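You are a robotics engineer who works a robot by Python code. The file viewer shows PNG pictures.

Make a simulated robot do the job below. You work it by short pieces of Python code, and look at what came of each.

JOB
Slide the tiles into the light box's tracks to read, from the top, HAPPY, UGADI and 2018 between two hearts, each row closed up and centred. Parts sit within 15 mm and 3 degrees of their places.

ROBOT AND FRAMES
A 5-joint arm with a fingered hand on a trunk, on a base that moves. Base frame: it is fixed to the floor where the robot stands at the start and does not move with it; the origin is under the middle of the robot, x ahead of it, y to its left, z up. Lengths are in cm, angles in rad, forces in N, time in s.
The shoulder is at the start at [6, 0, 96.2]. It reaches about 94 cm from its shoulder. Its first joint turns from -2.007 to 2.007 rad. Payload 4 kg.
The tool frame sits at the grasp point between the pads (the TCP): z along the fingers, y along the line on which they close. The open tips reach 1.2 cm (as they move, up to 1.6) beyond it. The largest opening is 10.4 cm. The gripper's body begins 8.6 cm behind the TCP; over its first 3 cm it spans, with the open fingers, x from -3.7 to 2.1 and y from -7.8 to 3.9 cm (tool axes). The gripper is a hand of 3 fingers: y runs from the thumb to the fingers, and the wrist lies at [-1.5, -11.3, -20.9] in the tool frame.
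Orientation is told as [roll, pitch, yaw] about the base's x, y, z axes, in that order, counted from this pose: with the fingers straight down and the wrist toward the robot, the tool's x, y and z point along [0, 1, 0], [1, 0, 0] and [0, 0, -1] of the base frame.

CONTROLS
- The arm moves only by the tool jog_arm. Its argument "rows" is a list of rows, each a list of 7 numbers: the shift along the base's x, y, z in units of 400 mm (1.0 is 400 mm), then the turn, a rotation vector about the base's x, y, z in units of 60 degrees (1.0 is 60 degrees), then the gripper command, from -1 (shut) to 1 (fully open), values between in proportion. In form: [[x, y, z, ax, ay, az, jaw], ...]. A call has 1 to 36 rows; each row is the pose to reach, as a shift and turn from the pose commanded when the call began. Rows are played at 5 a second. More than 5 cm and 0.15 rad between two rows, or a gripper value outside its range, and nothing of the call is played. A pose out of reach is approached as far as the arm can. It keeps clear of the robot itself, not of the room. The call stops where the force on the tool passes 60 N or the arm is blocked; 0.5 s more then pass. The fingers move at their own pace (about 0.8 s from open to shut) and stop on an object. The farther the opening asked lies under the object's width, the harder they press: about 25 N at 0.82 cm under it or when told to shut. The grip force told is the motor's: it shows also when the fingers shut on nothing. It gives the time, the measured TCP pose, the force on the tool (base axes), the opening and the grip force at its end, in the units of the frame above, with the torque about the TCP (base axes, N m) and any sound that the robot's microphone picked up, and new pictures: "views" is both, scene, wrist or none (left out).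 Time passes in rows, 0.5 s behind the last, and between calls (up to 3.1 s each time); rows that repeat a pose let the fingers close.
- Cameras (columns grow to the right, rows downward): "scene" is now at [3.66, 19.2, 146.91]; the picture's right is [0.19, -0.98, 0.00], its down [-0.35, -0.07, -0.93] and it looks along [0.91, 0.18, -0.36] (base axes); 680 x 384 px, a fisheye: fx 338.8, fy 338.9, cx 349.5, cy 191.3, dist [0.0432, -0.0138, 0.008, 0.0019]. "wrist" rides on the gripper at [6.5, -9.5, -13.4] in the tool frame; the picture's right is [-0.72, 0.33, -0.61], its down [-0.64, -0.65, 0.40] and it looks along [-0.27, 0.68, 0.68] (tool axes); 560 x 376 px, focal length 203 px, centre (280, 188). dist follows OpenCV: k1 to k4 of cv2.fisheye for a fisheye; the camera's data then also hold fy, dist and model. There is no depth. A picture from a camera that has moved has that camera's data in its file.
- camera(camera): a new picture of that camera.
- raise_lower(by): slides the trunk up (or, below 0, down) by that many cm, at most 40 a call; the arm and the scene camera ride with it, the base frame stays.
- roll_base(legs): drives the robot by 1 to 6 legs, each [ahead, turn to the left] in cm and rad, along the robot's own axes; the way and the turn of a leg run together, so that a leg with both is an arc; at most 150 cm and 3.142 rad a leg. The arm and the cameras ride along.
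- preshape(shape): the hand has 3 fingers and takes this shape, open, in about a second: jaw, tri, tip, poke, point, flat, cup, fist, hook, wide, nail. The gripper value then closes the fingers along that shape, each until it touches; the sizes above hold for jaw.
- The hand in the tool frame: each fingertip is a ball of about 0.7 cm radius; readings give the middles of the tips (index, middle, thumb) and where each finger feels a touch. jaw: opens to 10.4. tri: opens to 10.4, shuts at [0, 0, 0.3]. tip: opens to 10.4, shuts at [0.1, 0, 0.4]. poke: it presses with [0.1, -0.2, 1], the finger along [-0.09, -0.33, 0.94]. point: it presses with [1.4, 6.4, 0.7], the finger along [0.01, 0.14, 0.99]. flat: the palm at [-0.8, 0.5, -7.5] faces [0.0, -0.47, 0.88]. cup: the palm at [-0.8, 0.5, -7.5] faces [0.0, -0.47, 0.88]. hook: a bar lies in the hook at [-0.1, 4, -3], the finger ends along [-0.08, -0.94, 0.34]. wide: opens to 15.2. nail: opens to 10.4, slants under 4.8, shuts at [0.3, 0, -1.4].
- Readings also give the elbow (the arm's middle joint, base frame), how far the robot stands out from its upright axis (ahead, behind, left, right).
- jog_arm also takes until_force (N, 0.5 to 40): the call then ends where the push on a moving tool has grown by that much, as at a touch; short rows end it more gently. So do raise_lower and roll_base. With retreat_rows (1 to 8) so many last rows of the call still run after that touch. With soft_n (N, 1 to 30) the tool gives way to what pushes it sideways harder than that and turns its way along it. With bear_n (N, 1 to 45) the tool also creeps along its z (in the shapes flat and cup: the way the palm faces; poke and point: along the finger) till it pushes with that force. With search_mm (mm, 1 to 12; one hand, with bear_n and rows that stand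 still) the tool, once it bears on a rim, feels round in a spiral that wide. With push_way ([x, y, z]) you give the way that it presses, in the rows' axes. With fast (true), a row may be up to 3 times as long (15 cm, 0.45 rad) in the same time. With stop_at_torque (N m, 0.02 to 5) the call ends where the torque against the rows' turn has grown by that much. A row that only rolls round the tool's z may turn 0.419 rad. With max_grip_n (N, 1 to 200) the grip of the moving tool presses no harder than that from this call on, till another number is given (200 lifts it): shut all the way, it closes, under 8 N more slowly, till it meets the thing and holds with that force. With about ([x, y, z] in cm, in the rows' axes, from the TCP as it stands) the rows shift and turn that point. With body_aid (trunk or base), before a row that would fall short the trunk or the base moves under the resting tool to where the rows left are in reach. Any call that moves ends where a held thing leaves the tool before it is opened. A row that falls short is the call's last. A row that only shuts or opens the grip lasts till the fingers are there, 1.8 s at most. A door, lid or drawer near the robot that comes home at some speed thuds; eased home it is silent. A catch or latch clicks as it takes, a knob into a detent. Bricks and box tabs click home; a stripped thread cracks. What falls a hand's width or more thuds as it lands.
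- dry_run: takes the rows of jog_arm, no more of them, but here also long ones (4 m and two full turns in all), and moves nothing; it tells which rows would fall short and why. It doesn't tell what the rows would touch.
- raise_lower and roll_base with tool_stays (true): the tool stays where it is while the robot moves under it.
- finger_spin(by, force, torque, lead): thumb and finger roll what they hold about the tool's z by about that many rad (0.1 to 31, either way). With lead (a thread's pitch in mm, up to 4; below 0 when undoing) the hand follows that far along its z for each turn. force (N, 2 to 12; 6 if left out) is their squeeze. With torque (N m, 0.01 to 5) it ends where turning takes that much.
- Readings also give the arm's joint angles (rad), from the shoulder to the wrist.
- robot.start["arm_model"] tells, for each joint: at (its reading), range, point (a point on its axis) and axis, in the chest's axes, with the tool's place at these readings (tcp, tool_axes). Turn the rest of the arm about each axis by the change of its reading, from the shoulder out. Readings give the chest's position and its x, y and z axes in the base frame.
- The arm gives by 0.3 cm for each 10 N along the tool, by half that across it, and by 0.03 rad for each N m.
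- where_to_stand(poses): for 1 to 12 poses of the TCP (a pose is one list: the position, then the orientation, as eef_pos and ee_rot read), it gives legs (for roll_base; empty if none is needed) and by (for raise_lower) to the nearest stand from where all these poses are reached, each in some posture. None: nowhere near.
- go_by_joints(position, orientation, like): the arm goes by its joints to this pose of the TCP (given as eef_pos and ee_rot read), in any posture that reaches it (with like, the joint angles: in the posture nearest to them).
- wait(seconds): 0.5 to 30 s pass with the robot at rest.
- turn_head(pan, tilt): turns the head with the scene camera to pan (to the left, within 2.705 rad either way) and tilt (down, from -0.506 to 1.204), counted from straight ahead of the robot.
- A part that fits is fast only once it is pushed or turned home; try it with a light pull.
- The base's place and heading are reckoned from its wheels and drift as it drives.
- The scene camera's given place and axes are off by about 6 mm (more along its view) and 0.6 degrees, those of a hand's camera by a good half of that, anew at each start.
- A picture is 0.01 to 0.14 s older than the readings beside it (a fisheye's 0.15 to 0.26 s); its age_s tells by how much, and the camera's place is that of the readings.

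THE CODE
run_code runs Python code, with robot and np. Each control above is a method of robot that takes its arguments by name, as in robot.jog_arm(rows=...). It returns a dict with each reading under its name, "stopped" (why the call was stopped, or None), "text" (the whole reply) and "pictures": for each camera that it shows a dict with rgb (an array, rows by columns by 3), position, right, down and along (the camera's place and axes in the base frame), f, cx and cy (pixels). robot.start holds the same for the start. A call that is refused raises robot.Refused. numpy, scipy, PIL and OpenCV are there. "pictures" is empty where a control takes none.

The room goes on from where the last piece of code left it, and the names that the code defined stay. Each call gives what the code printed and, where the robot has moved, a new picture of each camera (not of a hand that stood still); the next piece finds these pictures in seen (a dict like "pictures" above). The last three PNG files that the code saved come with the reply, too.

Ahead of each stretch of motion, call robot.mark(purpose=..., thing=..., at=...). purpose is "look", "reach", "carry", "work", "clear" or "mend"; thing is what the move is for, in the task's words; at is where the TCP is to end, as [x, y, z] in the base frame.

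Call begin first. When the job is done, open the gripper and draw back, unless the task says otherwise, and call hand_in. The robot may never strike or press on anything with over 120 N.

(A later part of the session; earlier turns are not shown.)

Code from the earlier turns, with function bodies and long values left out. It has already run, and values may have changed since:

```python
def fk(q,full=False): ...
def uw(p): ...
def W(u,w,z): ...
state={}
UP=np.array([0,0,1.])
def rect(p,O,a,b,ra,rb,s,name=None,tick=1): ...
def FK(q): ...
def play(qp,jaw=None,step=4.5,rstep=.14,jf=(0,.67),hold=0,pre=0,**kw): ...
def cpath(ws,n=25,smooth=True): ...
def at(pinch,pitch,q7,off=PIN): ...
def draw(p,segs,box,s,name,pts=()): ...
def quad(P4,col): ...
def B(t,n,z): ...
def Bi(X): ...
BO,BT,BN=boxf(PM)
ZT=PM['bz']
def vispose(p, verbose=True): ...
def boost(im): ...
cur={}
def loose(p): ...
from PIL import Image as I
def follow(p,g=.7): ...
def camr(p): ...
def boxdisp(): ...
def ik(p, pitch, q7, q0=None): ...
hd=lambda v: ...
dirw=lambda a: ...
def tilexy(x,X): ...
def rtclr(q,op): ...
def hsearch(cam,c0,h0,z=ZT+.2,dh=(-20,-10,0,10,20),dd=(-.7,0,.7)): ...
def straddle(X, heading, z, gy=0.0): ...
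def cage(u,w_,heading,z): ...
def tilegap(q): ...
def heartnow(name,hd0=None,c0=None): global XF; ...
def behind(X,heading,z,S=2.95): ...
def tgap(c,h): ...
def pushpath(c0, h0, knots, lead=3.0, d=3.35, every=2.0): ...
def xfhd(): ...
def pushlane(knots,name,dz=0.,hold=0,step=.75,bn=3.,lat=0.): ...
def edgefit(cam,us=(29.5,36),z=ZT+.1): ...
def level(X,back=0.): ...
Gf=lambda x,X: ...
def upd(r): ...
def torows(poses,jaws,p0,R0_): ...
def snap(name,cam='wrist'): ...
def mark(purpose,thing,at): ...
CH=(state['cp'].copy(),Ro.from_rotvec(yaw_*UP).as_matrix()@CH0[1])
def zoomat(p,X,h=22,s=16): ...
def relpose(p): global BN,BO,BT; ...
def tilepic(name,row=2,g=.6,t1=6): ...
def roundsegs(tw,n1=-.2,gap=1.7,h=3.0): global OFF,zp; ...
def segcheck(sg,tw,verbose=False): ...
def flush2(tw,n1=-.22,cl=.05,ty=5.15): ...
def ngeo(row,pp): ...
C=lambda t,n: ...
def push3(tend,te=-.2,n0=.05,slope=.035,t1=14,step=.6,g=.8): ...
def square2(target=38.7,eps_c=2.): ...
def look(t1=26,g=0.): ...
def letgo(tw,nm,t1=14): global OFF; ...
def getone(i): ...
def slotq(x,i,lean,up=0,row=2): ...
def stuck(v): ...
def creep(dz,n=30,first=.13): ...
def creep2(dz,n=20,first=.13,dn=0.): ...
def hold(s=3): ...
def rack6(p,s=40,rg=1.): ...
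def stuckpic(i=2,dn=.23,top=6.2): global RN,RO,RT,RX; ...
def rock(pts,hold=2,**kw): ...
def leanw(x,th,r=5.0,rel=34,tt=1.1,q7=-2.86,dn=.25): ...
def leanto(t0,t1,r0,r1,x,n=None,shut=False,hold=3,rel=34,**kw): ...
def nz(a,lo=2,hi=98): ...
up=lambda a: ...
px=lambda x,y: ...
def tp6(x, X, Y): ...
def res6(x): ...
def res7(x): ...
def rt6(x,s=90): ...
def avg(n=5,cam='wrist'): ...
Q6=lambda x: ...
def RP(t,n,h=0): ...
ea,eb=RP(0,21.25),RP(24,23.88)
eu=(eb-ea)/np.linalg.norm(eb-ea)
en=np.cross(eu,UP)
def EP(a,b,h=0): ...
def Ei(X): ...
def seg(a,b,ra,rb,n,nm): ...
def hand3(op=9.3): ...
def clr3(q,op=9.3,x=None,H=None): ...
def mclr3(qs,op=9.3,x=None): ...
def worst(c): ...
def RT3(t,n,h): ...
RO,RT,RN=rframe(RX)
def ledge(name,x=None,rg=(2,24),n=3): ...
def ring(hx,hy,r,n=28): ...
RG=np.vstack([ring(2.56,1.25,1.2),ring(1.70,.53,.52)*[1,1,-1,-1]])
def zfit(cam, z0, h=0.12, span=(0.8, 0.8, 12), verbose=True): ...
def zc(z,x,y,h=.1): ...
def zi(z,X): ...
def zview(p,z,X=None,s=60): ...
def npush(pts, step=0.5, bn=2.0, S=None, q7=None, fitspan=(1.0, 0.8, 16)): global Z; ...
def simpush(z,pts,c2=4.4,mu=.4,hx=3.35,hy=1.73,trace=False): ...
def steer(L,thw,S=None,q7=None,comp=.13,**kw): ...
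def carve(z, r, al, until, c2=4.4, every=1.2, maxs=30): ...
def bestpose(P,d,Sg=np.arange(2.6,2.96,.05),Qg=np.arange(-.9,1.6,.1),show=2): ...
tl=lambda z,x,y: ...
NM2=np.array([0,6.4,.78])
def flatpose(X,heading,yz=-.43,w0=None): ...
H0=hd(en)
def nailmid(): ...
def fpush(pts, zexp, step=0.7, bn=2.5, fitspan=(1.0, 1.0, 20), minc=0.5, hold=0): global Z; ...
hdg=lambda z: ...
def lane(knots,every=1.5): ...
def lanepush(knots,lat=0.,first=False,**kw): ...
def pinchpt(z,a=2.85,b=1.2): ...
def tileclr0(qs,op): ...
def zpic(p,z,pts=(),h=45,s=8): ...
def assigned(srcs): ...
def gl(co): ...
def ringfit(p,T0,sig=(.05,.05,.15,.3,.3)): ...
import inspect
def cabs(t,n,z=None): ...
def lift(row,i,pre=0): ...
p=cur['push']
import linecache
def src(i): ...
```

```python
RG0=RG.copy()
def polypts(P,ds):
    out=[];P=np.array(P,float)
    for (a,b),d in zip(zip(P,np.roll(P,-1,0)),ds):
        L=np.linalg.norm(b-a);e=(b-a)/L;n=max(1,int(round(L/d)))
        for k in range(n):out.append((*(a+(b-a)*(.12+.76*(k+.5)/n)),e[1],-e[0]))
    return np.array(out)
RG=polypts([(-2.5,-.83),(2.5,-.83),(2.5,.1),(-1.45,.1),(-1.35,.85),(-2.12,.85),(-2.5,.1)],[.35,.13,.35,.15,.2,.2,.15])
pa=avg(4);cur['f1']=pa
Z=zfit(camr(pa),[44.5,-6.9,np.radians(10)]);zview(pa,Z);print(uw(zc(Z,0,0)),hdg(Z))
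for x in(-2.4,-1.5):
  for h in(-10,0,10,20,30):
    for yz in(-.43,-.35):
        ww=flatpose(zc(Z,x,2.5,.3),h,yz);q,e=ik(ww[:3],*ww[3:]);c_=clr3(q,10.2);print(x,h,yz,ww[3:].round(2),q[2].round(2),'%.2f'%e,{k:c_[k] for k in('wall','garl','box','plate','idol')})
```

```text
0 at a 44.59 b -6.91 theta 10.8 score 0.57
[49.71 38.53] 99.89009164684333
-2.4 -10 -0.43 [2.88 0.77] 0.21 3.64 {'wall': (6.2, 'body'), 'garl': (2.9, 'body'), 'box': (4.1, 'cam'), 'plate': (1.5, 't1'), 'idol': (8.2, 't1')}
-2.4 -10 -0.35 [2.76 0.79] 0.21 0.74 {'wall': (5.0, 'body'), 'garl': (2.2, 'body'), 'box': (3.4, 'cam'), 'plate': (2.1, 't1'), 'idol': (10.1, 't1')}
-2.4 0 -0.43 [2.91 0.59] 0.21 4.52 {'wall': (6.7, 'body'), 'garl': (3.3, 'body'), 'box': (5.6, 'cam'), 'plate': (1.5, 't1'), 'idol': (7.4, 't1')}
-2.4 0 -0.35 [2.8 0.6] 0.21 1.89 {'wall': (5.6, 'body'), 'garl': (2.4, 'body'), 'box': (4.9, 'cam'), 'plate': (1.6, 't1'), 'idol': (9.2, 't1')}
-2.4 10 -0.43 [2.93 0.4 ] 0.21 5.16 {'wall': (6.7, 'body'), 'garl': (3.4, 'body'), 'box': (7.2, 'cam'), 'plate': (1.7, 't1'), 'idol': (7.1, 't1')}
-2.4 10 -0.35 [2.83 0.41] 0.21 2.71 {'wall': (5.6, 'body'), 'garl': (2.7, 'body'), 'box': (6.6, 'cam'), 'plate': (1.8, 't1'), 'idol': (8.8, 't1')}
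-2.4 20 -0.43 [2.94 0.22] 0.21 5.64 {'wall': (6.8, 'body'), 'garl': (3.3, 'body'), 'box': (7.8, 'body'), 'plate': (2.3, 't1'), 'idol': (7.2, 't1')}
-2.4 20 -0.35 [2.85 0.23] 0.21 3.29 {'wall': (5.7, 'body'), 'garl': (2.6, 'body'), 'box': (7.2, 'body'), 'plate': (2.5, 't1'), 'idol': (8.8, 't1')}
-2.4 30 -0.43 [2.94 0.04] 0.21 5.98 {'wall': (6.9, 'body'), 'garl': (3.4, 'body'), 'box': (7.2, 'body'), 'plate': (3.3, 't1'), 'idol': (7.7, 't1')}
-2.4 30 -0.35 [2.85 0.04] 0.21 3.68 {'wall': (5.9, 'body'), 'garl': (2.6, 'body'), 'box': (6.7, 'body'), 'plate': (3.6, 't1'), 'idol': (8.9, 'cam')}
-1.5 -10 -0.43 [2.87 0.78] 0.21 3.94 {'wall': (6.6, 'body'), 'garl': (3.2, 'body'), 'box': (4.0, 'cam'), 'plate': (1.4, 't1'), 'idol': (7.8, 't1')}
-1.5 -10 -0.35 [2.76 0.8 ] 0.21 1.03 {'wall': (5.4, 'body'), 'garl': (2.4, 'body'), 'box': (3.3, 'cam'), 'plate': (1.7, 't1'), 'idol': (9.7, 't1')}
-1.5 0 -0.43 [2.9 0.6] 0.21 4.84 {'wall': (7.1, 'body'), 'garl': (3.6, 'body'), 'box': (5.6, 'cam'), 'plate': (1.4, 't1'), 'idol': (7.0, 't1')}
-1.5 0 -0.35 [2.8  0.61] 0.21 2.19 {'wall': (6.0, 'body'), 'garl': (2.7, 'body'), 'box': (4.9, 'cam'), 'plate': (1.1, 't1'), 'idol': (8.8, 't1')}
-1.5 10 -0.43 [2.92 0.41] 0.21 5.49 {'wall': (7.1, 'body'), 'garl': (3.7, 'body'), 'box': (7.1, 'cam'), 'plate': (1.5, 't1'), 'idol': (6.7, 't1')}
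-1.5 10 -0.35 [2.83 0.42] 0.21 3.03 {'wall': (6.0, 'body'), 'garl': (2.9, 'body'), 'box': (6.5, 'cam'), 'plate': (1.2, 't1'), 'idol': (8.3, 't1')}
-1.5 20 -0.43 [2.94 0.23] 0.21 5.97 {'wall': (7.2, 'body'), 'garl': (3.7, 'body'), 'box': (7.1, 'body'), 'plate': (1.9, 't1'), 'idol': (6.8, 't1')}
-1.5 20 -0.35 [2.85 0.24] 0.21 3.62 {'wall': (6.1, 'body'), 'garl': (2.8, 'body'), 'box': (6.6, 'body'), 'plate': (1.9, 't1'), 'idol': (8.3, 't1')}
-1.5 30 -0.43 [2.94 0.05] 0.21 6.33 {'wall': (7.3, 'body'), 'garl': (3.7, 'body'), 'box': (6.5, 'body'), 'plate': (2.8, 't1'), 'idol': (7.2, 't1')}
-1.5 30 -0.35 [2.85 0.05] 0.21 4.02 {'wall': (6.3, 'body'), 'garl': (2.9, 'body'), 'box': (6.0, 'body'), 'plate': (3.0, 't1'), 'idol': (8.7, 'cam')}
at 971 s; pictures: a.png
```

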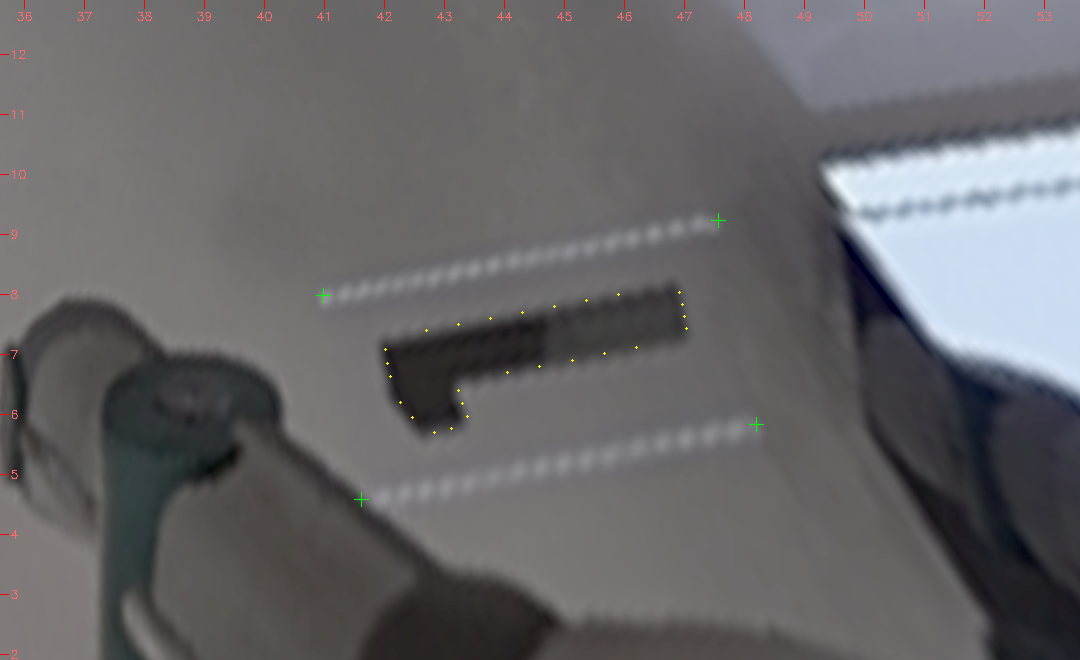

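```python
print([l for l in state['r']['text'].split('\n') if 'trunk' in l or 'stands' in l]);print(CH[0],CH[0]+CH[1]@fk(state['qc'],True)[2][1])
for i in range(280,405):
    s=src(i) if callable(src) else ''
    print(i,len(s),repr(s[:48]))
```

```text
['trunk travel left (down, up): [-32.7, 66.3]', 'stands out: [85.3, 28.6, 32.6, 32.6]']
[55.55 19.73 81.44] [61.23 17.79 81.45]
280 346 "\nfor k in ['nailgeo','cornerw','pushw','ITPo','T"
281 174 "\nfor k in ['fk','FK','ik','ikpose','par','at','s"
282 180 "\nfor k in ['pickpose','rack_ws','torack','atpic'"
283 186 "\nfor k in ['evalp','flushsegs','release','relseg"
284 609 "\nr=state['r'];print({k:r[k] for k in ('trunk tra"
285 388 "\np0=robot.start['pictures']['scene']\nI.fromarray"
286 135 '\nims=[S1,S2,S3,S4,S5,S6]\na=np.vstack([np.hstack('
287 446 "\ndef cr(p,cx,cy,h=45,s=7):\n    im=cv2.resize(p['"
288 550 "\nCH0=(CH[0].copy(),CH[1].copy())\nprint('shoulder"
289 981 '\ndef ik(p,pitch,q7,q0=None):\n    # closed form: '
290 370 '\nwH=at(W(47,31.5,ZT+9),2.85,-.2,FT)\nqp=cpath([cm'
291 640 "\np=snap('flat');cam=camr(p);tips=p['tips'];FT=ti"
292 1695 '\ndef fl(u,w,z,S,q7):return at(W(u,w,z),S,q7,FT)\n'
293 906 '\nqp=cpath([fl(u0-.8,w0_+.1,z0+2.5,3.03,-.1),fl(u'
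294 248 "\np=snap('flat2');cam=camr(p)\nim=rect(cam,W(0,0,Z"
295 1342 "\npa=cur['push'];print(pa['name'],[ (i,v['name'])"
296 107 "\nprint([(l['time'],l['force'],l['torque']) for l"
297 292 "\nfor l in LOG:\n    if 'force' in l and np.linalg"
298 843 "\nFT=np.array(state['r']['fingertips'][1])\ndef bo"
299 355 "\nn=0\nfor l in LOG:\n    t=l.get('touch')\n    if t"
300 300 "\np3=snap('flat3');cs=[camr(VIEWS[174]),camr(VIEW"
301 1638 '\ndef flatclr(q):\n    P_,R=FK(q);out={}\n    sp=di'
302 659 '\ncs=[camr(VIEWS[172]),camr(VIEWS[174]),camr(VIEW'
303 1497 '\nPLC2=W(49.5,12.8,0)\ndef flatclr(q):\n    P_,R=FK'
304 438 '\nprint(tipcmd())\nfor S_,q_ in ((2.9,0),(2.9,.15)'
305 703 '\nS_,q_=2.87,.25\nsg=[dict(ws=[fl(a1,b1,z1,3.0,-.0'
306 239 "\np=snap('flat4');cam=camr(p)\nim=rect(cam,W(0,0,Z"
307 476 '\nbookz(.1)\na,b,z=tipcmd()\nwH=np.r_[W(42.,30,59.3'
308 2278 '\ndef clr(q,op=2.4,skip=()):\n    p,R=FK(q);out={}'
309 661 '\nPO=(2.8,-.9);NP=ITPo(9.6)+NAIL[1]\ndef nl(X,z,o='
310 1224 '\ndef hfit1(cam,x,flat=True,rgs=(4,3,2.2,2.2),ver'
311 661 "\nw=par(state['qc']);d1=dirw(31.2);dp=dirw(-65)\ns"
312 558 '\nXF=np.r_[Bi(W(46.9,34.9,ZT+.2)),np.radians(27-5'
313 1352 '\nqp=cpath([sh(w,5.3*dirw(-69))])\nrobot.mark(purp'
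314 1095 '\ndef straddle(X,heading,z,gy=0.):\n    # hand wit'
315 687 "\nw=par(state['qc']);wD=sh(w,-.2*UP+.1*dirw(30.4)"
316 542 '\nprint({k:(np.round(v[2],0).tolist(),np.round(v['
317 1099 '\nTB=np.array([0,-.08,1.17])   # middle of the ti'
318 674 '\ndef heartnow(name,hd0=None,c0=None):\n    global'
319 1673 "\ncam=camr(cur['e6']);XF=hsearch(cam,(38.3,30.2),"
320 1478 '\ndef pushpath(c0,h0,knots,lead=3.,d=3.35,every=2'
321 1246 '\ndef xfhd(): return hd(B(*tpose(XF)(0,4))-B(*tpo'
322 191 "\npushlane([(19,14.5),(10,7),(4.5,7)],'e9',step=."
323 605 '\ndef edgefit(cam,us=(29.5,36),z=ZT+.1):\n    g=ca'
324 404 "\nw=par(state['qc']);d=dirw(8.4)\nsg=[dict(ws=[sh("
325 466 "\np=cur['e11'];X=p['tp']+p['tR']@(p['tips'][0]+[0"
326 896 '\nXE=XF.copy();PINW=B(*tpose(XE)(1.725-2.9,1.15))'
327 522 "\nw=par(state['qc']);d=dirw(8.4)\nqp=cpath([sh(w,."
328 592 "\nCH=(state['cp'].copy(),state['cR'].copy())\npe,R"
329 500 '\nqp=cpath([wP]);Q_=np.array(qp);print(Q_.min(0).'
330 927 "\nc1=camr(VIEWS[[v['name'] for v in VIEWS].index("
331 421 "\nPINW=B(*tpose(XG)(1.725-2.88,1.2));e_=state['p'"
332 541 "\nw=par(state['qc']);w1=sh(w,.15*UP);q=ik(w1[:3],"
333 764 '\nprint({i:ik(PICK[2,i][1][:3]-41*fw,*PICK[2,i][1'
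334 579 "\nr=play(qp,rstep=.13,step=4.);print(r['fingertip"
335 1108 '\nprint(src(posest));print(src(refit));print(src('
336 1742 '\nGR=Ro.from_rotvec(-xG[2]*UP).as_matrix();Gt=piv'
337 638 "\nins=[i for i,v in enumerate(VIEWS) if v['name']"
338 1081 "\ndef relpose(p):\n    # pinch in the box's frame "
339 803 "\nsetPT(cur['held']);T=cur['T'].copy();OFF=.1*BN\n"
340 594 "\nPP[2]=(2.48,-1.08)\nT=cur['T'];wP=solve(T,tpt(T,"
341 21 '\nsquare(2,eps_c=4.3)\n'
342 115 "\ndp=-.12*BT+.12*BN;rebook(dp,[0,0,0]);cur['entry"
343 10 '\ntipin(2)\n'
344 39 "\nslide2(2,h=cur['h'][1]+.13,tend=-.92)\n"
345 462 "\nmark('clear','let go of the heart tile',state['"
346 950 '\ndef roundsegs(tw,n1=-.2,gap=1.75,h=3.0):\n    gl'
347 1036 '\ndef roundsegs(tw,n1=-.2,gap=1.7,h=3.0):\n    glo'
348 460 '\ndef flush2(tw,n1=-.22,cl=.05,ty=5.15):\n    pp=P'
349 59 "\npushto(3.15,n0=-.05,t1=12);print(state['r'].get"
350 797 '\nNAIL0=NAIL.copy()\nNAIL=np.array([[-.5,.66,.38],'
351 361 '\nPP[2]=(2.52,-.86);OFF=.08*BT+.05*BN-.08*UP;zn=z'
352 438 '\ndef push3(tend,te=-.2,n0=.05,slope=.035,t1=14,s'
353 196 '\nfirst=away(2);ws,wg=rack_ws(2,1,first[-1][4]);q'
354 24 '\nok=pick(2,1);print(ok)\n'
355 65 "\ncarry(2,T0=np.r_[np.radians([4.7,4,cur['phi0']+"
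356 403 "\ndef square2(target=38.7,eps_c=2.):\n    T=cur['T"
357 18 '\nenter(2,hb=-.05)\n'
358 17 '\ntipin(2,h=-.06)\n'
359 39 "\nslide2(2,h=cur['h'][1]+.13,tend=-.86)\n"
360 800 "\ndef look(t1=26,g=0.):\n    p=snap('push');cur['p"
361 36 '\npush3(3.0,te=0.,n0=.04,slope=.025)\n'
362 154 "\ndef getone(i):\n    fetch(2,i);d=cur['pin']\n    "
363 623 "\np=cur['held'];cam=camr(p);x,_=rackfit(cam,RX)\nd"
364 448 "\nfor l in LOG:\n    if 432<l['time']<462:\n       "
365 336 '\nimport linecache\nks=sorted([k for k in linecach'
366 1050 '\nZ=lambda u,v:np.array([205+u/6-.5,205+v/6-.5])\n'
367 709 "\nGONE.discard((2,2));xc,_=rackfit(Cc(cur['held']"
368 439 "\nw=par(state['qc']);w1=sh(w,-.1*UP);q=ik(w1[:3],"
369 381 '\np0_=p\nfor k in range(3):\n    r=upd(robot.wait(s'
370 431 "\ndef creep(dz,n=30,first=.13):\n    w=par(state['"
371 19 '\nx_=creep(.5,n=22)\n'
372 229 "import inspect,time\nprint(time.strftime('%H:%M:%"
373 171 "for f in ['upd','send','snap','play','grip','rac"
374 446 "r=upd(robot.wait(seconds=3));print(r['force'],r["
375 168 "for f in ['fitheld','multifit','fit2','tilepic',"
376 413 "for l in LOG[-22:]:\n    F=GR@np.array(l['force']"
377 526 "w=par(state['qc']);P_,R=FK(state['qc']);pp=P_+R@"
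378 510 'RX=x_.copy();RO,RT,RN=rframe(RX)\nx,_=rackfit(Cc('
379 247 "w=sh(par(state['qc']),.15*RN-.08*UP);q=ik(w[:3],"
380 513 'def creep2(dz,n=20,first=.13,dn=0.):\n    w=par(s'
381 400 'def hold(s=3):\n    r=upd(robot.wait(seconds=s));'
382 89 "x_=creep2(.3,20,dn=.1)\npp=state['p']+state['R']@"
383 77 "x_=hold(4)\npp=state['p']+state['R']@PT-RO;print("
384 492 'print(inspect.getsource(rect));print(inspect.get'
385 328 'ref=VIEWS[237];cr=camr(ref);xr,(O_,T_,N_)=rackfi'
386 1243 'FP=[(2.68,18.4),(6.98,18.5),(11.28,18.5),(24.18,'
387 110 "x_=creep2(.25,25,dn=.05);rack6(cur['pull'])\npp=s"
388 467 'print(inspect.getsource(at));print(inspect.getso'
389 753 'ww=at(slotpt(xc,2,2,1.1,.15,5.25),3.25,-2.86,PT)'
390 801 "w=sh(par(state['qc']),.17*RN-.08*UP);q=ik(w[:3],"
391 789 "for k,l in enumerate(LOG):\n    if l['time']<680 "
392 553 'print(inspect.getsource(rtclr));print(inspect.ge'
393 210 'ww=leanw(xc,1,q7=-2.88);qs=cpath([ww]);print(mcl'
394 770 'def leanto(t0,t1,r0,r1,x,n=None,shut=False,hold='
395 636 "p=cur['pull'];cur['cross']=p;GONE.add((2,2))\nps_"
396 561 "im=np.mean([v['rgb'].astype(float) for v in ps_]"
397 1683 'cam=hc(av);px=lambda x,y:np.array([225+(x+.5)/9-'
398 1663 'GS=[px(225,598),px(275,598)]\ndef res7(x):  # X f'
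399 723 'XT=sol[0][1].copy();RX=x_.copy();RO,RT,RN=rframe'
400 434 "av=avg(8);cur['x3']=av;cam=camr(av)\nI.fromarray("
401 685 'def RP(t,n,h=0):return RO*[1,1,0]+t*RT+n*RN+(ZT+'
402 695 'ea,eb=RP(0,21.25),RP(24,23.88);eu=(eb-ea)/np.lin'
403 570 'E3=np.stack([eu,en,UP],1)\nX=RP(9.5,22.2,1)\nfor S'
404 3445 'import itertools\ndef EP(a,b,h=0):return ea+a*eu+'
at 971 s; pictures: none, as the robot has not moved
```

```python
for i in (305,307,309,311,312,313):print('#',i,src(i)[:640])
X=zc(Z,-2.3,2.5,.05);o=[]
for S_ in np.arange(2.4,2.95,.08):
    for q7 in np.arange(-1.2,1.7,.4):
        w=at(X,S_,q7,NM2);q,e=ik(w[:3],*w[3:]);R=FK(q)[1];dep=.47*abs(R[2,0])-.6*R[2,1]-.55*R[2,2]
        if e<.05 and dep>.78:
            c_=clr3(q,10.2);print('%.2f %.1f el %.2f dep %.2f'%(S_,q7,q[2],dep),R[2].round(2),'hy %.0f'%hd(R[:,1]),worst({k:v for k,v in c_.items() if k!='table'}),c_['table'])
```

```text
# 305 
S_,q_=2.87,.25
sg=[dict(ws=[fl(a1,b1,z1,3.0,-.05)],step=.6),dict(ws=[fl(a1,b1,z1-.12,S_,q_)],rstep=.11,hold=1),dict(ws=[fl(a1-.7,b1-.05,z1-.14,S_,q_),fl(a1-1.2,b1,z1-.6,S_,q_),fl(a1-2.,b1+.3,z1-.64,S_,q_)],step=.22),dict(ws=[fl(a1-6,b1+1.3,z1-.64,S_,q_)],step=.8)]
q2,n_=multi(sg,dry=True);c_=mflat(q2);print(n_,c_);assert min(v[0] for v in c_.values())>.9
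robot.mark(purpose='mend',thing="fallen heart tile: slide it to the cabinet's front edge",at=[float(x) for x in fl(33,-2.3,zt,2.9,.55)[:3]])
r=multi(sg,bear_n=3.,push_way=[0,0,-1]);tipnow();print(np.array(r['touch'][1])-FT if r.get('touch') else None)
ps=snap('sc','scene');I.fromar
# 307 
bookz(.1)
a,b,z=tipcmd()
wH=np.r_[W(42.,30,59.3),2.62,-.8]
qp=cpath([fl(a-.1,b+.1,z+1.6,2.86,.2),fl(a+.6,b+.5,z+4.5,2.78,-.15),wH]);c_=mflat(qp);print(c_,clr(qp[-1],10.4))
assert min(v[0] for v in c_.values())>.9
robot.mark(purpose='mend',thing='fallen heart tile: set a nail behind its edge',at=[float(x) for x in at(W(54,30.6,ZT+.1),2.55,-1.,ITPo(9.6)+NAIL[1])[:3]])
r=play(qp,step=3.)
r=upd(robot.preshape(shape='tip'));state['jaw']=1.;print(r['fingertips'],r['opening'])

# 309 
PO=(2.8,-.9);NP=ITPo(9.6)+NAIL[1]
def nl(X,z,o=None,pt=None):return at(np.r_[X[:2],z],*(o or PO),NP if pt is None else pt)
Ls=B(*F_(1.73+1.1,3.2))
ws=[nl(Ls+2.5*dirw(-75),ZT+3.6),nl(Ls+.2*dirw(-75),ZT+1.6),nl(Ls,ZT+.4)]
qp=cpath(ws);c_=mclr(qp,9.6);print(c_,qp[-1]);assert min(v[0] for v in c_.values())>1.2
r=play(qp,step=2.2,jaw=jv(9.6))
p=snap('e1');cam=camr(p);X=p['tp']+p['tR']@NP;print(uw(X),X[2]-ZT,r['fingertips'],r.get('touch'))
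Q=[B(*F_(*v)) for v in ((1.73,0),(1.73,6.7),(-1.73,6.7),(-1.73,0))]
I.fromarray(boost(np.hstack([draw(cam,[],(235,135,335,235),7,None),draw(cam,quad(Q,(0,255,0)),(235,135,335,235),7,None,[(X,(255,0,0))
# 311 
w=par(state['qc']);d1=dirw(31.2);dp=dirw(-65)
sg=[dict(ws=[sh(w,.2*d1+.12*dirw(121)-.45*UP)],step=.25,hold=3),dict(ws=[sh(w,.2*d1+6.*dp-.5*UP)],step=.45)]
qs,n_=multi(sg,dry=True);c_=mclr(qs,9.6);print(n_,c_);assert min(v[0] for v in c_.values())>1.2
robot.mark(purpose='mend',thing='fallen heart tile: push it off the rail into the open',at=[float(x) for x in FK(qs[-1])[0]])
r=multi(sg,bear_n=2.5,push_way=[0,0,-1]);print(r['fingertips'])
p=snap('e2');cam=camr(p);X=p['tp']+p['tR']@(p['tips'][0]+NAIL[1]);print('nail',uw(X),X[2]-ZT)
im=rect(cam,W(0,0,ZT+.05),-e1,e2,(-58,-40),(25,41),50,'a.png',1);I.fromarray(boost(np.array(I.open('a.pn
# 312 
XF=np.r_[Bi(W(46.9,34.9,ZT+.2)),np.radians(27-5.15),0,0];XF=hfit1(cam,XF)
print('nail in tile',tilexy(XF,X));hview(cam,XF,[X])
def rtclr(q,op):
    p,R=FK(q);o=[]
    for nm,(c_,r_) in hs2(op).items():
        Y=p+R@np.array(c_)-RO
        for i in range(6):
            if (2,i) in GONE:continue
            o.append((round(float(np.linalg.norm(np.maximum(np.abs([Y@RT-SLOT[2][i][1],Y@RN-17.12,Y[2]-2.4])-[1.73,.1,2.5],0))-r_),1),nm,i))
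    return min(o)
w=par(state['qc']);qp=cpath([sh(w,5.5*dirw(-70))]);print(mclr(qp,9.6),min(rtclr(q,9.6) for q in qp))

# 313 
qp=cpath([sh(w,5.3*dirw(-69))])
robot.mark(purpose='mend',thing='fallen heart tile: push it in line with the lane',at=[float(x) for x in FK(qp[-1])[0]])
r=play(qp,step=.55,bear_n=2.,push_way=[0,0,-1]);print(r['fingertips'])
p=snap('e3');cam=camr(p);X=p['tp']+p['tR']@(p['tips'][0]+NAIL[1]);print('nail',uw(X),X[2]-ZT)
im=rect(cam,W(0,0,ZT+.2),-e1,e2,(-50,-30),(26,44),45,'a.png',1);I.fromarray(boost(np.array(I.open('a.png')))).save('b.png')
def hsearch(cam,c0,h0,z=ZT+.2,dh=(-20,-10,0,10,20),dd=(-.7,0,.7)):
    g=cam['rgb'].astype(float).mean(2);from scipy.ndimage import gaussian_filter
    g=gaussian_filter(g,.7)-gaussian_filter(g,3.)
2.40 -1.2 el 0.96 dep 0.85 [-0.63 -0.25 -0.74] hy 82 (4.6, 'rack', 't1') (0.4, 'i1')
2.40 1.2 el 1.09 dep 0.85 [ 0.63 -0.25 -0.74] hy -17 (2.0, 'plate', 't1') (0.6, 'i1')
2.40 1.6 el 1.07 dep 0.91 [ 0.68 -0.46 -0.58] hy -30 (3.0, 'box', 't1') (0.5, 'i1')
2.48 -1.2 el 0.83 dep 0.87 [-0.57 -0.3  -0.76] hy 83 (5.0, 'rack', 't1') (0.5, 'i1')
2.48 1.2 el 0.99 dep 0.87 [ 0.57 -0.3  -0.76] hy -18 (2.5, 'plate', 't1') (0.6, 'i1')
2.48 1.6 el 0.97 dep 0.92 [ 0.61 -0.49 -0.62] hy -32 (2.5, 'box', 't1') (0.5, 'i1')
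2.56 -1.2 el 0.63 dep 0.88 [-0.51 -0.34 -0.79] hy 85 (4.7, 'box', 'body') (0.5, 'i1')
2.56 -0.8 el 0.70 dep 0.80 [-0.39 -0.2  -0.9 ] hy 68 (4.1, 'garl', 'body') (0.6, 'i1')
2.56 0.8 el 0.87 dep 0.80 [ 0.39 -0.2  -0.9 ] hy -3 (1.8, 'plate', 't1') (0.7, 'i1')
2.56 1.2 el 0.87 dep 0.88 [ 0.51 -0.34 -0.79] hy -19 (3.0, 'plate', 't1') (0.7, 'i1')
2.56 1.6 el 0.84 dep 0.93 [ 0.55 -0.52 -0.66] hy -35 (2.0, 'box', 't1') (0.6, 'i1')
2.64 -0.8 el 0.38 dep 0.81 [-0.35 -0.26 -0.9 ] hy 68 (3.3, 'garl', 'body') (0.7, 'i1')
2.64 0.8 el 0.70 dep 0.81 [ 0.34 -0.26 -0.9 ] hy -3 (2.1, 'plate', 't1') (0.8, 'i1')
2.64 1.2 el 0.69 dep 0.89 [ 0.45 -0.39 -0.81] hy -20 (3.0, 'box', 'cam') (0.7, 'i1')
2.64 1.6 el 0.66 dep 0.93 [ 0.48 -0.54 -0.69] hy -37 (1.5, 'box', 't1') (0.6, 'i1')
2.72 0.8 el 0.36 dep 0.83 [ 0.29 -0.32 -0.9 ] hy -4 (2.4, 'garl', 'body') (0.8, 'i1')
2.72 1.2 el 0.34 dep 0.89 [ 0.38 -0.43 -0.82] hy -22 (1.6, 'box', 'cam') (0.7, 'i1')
at 971 s; pictures: none, as the robot has not moved
```

```python
NCL=np.array([-.47,6.35,.75])
X=zc(Z,3.75,.5,.05);print(Bi(X),uw(X))
for S_ in (2.4,2.48,2.56,2.62):
    for q7 in (.6,.8,1.,1.2):
        w=at(X,S_,q7,NCL);q,e=ik(w[:3],*w[3:]);P_,R=FK(q);dep=.47*abs(R[2,0])-.6*R[2,1]-.55*R[2,2];c_=clr3(q,10.2)
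        print('%.2f %.1f e %.2f el %.2f dep %.2f'%(S_,q7,e,q[2],dep),R[2].round(2),'hy %.0f'%hd(R[:,1]),{k:c_[k] for k in('garl','box','plate','idol')},'ball t %.2f'%Bi(P_+R@[0,5.8,.25])[0])
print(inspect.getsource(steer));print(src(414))
```

```text
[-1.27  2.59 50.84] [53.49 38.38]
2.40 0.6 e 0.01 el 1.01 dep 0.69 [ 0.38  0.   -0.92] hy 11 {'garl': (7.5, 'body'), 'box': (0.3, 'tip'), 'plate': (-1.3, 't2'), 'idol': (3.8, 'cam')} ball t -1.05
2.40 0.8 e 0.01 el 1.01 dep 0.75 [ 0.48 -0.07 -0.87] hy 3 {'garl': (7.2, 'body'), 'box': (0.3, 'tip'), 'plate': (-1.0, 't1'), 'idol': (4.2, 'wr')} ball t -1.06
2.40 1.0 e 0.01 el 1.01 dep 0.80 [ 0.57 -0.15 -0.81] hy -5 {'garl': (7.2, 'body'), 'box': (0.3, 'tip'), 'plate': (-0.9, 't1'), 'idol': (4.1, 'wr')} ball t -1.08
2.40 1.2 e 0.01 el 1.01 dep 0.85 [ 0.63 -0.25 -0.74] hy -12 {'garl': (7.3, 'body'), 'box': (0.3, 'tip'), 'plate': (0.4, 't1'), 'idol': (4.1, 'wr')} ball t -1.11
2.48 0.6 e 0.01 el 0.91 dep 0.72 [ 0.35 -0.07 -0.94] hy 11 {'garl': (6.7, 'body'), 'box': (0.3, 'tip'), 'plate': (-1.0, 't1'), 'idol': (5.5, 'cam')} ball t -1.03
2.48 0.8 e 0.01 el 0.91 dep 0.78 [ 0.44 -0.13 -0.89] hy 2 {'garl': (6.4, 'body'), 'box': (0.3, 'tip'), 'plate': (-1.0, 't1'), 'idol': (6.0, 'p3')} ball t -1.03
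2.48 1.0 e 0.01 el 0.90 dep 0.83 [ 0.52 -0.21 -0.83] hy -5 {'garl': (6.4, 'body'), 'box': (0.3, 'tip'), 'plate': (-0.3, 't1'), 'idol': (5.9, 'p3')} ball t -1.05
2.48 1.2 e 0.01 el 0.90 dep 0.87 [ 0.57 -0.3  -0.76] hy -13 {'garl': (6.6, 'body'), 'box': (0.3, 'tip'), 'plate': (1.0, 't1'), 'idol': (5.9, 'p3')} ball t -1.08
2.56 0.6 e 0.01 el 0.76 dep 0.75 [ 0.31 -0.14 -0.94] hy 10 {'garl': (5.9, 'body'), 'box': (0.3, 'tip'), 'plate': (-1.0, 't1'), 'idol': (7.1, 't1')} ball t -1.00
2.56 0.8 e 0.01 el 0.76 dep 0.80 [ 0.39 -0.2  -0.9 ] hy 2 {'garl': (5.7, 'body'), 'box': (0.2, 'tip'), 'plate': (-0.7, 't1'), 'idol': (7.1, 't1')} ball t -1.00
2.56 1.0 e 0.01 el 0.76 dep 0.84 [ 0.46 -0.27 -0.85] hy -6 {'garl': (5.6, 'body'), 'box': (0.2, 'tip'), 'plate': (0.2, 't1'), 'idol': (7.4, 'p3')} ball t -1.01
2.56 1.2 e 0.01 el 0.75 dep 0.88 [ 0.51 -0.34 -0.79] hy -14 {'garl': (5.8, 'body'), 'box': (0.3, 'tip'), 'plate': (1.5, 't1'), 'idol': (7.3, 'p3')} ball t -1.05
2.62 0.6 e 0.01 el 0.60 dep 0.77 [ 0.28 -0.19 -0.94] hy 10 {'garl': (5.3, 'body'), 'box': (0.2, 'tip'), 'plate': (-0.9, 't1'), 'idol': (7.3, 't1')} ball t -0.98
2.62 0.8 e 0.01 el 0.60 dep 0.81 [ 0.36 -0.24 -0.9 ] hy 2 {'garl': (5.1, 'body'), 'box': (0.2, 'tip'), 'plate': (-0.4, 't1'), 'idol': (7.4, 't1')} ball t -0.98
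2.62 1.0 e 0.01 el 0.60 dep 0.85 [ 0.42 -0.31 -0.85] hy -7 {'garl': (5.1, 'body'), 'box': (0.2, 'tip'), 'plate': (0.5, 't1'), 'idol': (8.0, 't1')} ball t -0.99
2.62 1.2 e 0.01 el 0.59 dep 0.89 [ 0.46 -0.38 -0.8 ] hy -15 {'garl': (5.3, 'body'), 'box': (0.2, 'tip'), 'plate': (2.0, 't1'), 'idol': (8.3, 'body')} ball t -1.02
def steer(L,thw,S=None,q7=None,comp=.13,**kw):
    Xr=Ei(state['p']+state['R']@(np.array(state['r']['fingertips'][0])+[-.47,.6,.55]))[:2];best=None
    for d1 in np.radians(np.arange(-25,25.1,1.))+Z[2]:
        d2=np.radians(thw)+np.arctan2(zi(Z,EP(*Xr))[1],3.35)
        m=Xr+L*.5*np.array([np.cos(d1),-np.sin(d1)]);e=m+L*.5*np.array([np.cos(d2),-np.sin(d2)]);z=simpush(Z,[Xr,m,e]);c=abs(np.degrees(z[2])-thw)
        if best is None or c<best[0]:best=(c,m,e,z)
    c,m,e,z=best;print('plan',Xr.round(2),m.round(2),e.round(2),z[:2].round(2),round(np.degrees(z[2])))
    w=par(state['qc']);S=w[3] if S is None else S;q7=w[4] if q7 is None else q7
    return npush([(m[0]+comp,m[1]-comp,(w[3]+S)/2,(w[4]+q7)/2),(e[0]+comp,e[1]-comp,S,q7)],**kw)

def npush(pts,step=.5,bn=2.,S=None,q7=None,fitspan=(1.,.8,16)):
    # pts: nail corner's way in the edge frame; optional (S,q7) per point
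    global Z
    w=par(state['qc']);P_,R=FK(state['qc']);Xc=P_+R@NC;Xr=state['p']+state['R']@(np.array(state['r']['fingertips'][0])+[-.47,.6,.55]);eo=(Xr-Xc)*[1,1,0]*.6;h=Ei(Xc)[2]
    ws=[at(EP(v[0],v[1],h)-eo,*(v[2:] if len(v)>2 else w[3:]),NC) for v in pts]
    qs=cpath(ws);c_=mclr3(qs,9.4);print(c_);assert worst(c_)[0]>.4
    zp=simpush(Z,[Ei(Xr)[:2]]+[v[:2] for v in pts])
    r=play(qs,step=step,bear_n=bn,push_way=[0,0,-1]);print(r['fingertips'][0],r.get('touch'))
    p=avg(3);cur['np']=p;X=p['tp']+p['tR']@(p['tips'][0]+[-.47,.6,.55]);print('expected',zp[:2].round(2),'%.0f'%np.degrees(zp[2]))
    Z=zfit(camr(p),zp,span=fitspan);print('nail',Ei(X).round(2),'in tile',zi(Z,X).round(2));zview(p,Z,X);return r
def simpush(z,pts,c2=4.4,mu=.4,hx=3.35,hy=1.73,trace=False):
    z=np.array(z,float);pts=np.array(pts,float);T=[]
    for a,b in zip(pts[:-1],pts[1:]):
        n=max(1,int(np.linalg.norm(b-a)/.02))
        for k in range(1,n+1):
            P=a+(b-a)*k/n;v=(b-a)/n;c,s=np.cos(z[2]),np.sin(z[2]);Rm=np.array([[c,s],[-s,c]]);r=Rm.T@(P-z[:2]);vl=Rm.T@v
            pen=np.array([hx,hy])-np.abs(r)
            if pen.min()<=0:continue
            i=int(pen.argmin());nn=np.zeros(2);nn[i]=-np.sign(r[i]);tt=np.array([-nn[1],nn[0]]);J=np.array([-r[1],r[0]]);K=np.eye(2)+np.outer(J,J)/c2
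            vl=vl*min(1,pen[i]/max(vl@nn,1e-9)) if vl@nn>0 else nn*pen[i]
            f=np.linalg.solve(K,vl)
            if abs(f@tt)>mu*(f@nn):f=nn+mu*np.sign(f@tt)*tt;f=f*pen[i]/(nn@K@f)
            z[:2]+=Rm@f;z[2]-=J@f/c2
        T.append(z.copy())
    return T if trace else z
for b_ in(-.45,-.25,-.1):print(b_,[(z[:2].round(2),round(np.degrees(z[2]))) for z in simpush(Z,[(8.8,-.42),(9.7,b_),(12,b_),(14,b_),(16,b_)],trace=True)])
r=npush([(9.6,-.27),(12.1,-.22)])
at 971 s; pictures: none, as the robot has not moved
```

```python
SA,QA=2.6,1.25
ws=[at(B(-2.2,-.3,55.),2.52,-.7,NCL),at(B(-3.6,1.2,55.6),2.54,.3,NCL),at(B(-2.1,2.5,53.8),2.59,1.12,NCL),at(zc(Z,3.62,.65,1.0),SA,QA,NCL)]
qs=cpath(ws);print(mclr3(qs[8:],10.2),min(q[2] for q in qs));print([clr3(q,10.2)['box'] for q in qs[::8]])
wL=at(zc(Z,3.68,.65,.05),SA,QA,NCL);print(clr3(ik(wL[:3],*wL[3:])[0],10.2))
n0=Ei(zc(Z,3.68,.65))[:2]
for db in (0,-.8,-1.6):
  for c2 in(5,9):
    T_=simpush(Z,[n0,n0+[-3,.3+db*.2],n0+[-6,.3+db*.6],n0+[-8,.2+db]],c2=c2,trace=True);print(db,c2,[(uw(zc(z,0,0)).round(1),round(hdg(z))) for z in T_])
```

```text
{'wall': (7.7, 'i2'), 'garl': (4.3, 'body'), 'rack': (10.0, 't1'), 'tiles': (10.6, 't1'), 'table': (1.8, 'i1'), 'box': (0.4, 'tip'), 'plate': (1.2, 't1'), 'idol': (2.0, 'cam'), 'coco': (20.2, 'fore')} 0.6487863808432784
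[(0.0, 'tip'), (0.7, 'i1'), (1.2, 'i1'), (1.4, 'i1'), (1.2, 'i2'), (1.6, 'i2'), (2.3, 'i1'), (2.7, 'tip'), (2.3, 'tip'), (1.4, 'tip'), (1.0, 'tip'), (0.7, 'tip'), (0.5, 'tip')]
{'wall': (7.7, 'i2'), 'garl': (5.4, 'body'), 'rack': (14.7, 'body'), 'tiles': (14.4, 'body'), 'table': (0.9, 'i1'), 'box': (0.3, 'tip'), 'plate': (2.4, 't1'), 'idol': (8.2, 'p3'), 'coco': (19.5, 'fore')}
0 5 [(array([47. , 38.5]), 96), (array([44.1, 38.3]), 93), (array([42.1, 38. ]), 91)]
0 9 [(array([47. , 38.6]), 97), (array([44. , 38.4]), 95), (array([42.1, 38.3]), 94)]
-0.8 5 [(array([47. , 38.5]), 98), (array([44. , 38.4]), 103), (array([42.1, 38.4]), 111)]
-0.8 9 [(array([47. , 38.5]), 99), (array([44. , 38.4]), 102), (array([42.1, 38.3]), 108)]
-1.6 5 [(array([47. , 38.5]), 101), (array([44.1, 38.5]), 113), (array([42.6, 38.7]), 127)]
-1.6 9 [(array([47. , 38.5]), 101), (array([44.1, 38.3]), 109), (array([42.4, 38.4]), 118)]
at 971 s; pictures: none, as the robot has not moved
```

```python
mark('mend','fallen tile 1: set the nail behind its foot',wL)
r=play(qs,step=1.6,rstep=.14,jaw=1.);print(r['fingertips'][0],r.get('touch'))
def nailc():return state['p']+state['R']@(np.array(state['r']['fingertips'][0])+[-.47,.6,.55])
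p=avg(3);cur['np']=p;X=nailc();print('nail',zi(Z,X).round(2),Bi(X).round(2));Z2=zfit(camr(p),Z,span=(.5,.5,4));print(zi(Z2,X));zview(p,Z2,X)
follow(p,0.);boxdisp()
```

```text
20 rows t 975.3 | err [ 0.04 -0.3  -0.07] [ 1.  3. -4.] F [-0.1, 0.4, 0.9] T [-0.03, -0.02, -0.02] op 9.92 grip 0.0 chest 81.44 []
[-0.05, 5.73, 0.31] None
nail [3.42 0.79 0.81] [-1.59  2.89 51.6 ]
0 at a 45.30 b -6.34 theta 17.4 score 0.18
[2.8  0.42 0.81]
box moved t -0.04 n 0.07 turn -0.11 deg ['rail0', 'rail1', 'rail2', 'face0', 'face1', 'face2', 'bot'] cost 5.7
box from start: end t 0.11 n 0.46, middle t 0.09 n 0.59, turn -0.5
at 975 s; pictures: scene, wrist, a.png
```

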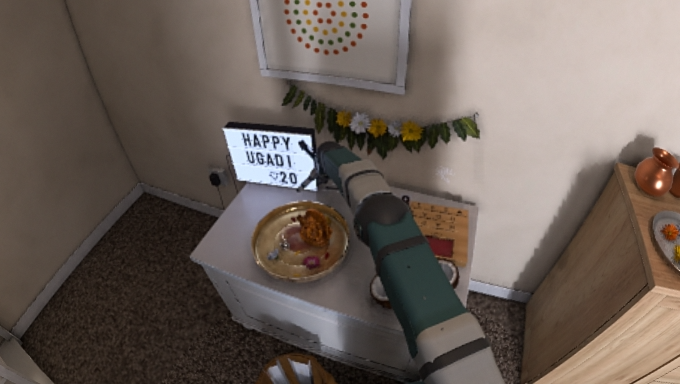

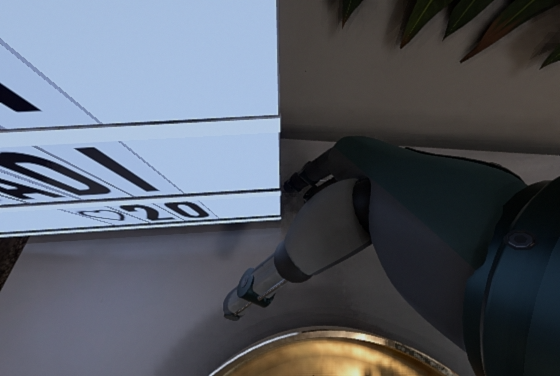

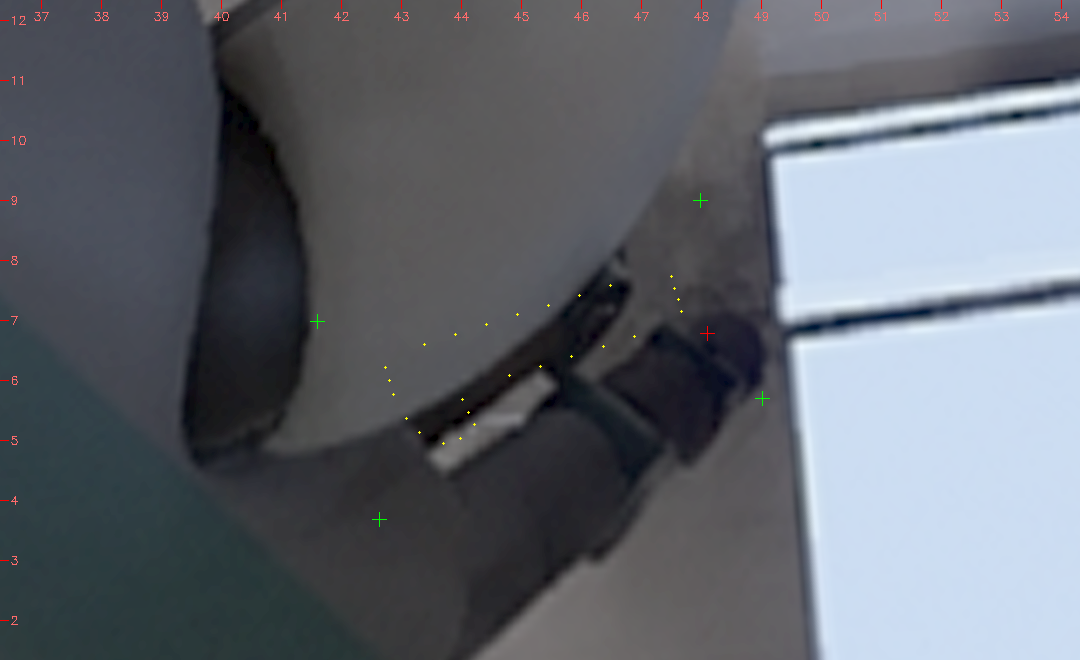

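```python
vispose(p);loose(p);cam=p['lcam'];print('cam',Bi(cam['position']))
tipw=p['lp']+p['lR']@np.array(p['tips'][0]);Xn=p['lp']+p['lR']@(np.array(p['tips'][0])+[-.47,.6,.55]);print('ball',Bi(tipw),'nail',Bi(Xn))
d=tipw-cam['position'];d/=np.linalg.norm(d);a=np.cross(d,UP);a/=np.linalg.norm(a);b=np.cross(d,a)
pts=[(tipw+.7*(np.cos(k)*a+np.sin(k)*b),(255,255,0)) for k in np.linspace(0,6.28,13)]+[(Xn,(255,0,0))]
Q=[zc(Z,*c) for c in((3.35,1.73),(-3.35,1.73),(-3.35,-1.73),(3.35,-1.73))]
bx=(262,155,332,225)
I.fromarray(boost(np.hstack([draw(cam,[],bx,9,None),draw(cam,quad(Q,(0,255,0))+[(B(0,0,ZT),B(0,3.8,ZT),(255,0,0)),(B(0,0,ZT),B(0,0,60),(255,0,0))],bx,9,None,pts)]))).save('a.png')
```

```text
vision-cmd (t,n,z) [-0.1   0.18 -0.07] rot [ 3.  1. -2.] edges 7 cost 6.4
cam [ 0.24 -5.45 71.75]
ball [-1.24  2.67 52.5 ] nail [-1.45  2.88 51.61]
at 975 s; pictures: a.png
```

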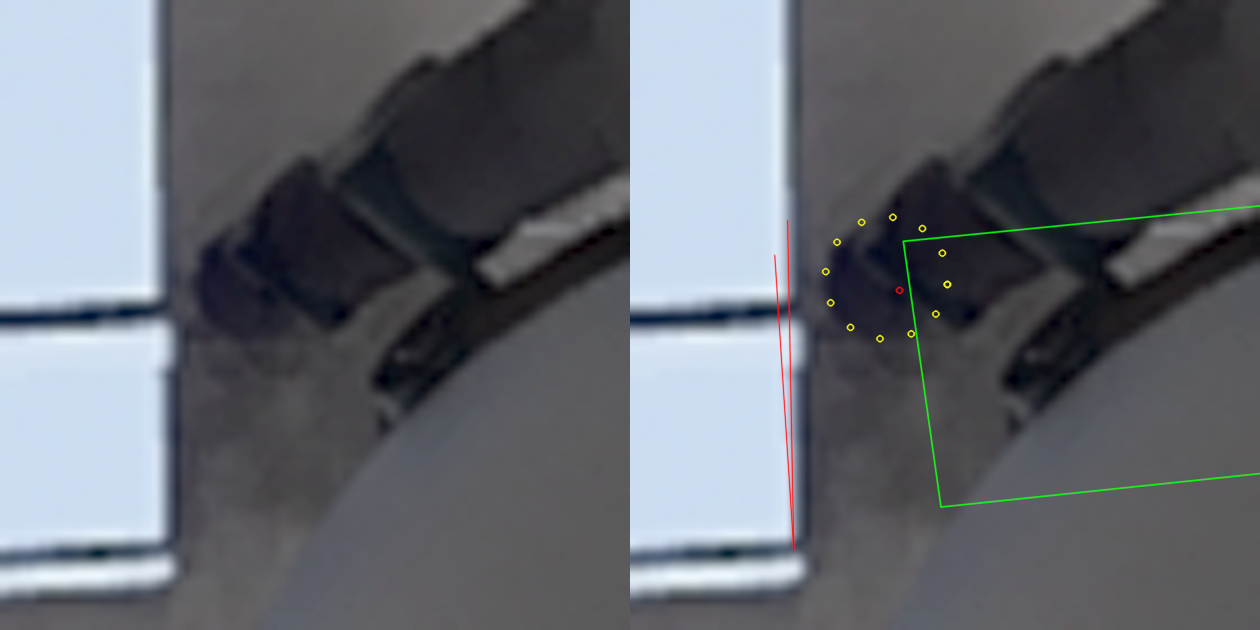

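```python
n0=Ei(zc(Z,3.68,.8))[:2];print(n0,Ei(Xn))
for way in ([[-3,.9],[-6,1.1],[-8,.6]],[[-3,1.0],[-6,1.4],[-8.5,1.0]],[[-2.5,1.0],[-5,1.3],[-7.5,.8],[-9,0]],[[-2.5,1.1],[-5,1.5],[-7.5,1.1],[-9,.3]]):
  print(way)
  for c2,dy in((5,0),(9,0),(12,0),(9,-.2),(9,.2)):
    T_=simpush(Z,[n0+[0,dy]]+[n0+v+[0,dy] for v in way],c2=c2,trace=True);print('  ',c2,dy,[(uw(zc(z,0,0)).round(1).tolist(),round(hdg(z))) for z in T_[1:]],zi(T_[-1],EP(*(n0+way[-1]+[0,dy])))[:2].round(1))
for c,h in(((44,37),70),((42,35.5),60),((40,33),50),((38,30),40)):
    z=np.r_[Ei(W(*c,ZT))[:2],np.radians(h-90-H0)]
    for yz in(-.43,-.37):
        ww=flatpose(zc(z,4.3,0,.3),h,yz);q,e=ik(ww[:3],*ww[3:]);print(c,h,yz,ww[3:].round(2),q[2].round(2),'%.2f'%e,worst({k:v for k,v in clr3(q,10.2).items() if k!='table'}))
```

```text
[48.35 -6.81] [48.22 -6.8   0.82]
[[-3, 0.9], [-6, 1.1], [-8, 0.6]]
   5 0 [([44.7, 37.7], 68), ([43.1, 36.7], 57)] [3.3 0.8]
   9 0 [([44.4, 38.1], 77), ([42.5, 37.4], 73)] [3.3 0.8]
   12 0 [([44.3, 38.4], 81), ([42.3, 37.7], 79)] [3.3 0.8]
   9 -0.2 [([44.2, 38.4], 82), ([42.3, 37.8], 80)] [3.3 0.6]
   9 0.2 [([44.6, 37.9], 73), ([42.8, 37.0], 65)] [3.3 1. ]
[[-3, 1.0], [-6, 1.4], [-8.5, 1.0]]
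   5 0 [([44.9, 37.7], 63), ([43.3, 36.6], 43)] [3.3 0.8]
   9 0 [([44.5, 38.2], 73), ([42.4, 37.3], 63)] [3.3 0.8]
   12 0 [([44.3, 38.5], 78), ([42.1, 37.7], 71)] [3.3 0.8]
   9 -0.2 [([44.3, 38.4], 78), ([42.0, 37.6], 71)] [3.3 0.6]
   9 0.2 [([44.7, 38.0], 69), ([42.8, 37.0], 56)] [3.3 1. ]
[[-2.5, 1.0], [-5, 1.3], [-7.5, 0.8], [-9, 0]]
   5 0 [([45.6, 37.9], 69), ([43.7, 36.7], 54), ([42.6, 35.6], 46)] [3.3 0.8]
   9 0 [([45.4, 38.3], 78), ([43.1, 37.4], 70), ([41.7, 36.5], 68)] [3.3 0.9]
   12 0 [([45.3, 38.6], 81), ([42.9, 37.8], 77), ([41.4, 37.0], 77)] [3.3 0.9]
   9 -0.2 [([45.2, 38.5], 81), ([42.9, 37.8], 77), ([41.3, 37.0], 78)] [3.3 0.7]
   9 0.2 [([45.5, 38.2], 74), ([43.4, 37.2], 64), ([42.1, 36.1], 59)] [3.3 1. ]
[[-2.5, 1.1], [-5, 1.5], [-7.5, 1.1], [-9, 0.3]]
   5 0 [([45.7, 37.9], 66), ([44.0, 36.8], 48), ([43.1, 35.7], 37)] [3.3 0.9]
   9 0 [([45.4, 38.4], 75), ([43.3, 37.5], 65), ([41.9, 36.5], 62)] [3.3 0.9]
   12 0 [([45.3, 38.6], 79), ([43.0, 37.8], 73), ([41.6, 37.0], 72)] [3.3 0.9]
   9 -0.2 [([45.3, 38.6], 78), ([43.0, 37.8], 71), ([41.5, 36.9], 71)] [3.3 0.7]
   9 0.2 [([45.6, 38.3], 72), ([43.6, 37.3], 59), ([42.4, 36.2], 53)] [3.3 1. ]
(44, 37) 70 -0.43 [ 2.9  -0.66] 0.21 3.67 (4.9, 'box', 'body')
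(44, 37) 70 -0.37 [ 2.82 -0.67] 0.21 1.59 (4.0, 'box', 'body')
(42, 35.5) 60 -0.43 [ 2.92 -0.5 ] 0.21 1.96 (4.5, 'garl', 'body')
(42, 35.5) 60 -0.37 [ 2.84 -0.5 ] 0.21 0.03 (3.7, 'garl', 'body')
(40, 33) 50 -0.43 [ 2.93 -0.33] 0.53 0.01 (4.3, 'garl', 'body')
(40, 33) 50 -0.37 [ 2.86 -0.34] 0.77 0.01 (4.2, 'rack', 't1')
(38, 30) 40 -0.43 [ 2.94 -0.16] 0.93 0.01 (3.9, 'rack', 't1')
(38, 30) 40 -0.37 [ 2.87 -0.17] 1.06 0.01 (3.3, 'rack', 't1')
at 975 s; pictures: none, as the robot has not moved
```

```python
P_,R=FK(state['qc']);Xc=P_+R@NCL;eo=Xn-Xc;print(Ei(Xc),Ei(Xn))
wD=at(EP(n0[0]+.02,n0[1],.08)-eo,SA,QA,NCL)
r=play(cpath([wD]),step=.4);print(r['fingertips'][0],r.get('touch'),zi(Z,nailc()).round(2))
way=[[-2.5,1.05],[-5,1.4],[-7.5,.95],[-9,.15],[-10.3,-.8]]
h=Ei(FK(state['qc'])[0]+FK(state['qc'])[1]@NCL)[2];e2=eo*[1,1,0]*.6
ws=[at(EP(*(n0+v),h)-e2,SA,QA,NCL) for v in way];qs=cpath(ws);c_=mclr3(qs[10:],10.2);print(c_);assert worst(c_)[0]>.4
zp_=simpush(Z,[n0]+[n0+v for v in way],c2=9);print(uw(zc(zp_,0,0)),hdg(zp_))
mark('mend','fallen tile 1: push it to the front edge',ws[-1])
r=play(qs,step=.7,bear_n=2.,push_way=[0,0,-1],pre=3);print(r['fingertips'][0],r.get('touch'))
p=avg(3);cur['np']=p;X=nailc();print('nail',Ei(X).round(2));zview(p,zp_,X)
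ps=snap('sc','scene');I.fromarray(ps['rgb'][140:260,290:410]).resize((840,840),I.LANCZOS).save('b.png')
```

```text
[48.27 -6.94  1.  ] [48.22 -6.8   0.82]
3 rows t 976.1 | err [-0.1  -0.2   0.16] [ 1.  3. -5.] F [-0.4, -1.2, 0.9] T [0.04, 0.0, 0.0] op 9.92 grip 0.1 chest 81.43 []
[-0.05, 5.73, 0.31] None [3.57 0.64 0.3 ]
{'wall': (6.3, 'i1'), 'garl': (4.3, 'body'), 'rack': (6.8, 'body'), 'tiles': (4.6, 'body'), 'table': (1.1, 'i1'), 'box': (1.3, 'tip'), 'plate': (0.9, 't1'), 'idol': (7.1, 'body'), 'coco': (19.1, 'fore')}
[40.54 35.5 ] 64.23881433183858
23 rows t 981.2 | err [-0.07 -0.26 -0.13] [-2.  1.  3.] F [-0.1, 0.7, 3.1] T [-0.1, -0.07, 0.05] op 10.4 grip 0.0 chest 81.44 ['touch: [[-0.47, 6.62, 0.34], -, -]']
[0.04, 6.0, 0.26] [[-0.47, 6.62, 0.34], None, None]
nail [37.84 -7.31 -0.  ]
at 981 s; pictures: scene, wrist, a.png, b.png
```

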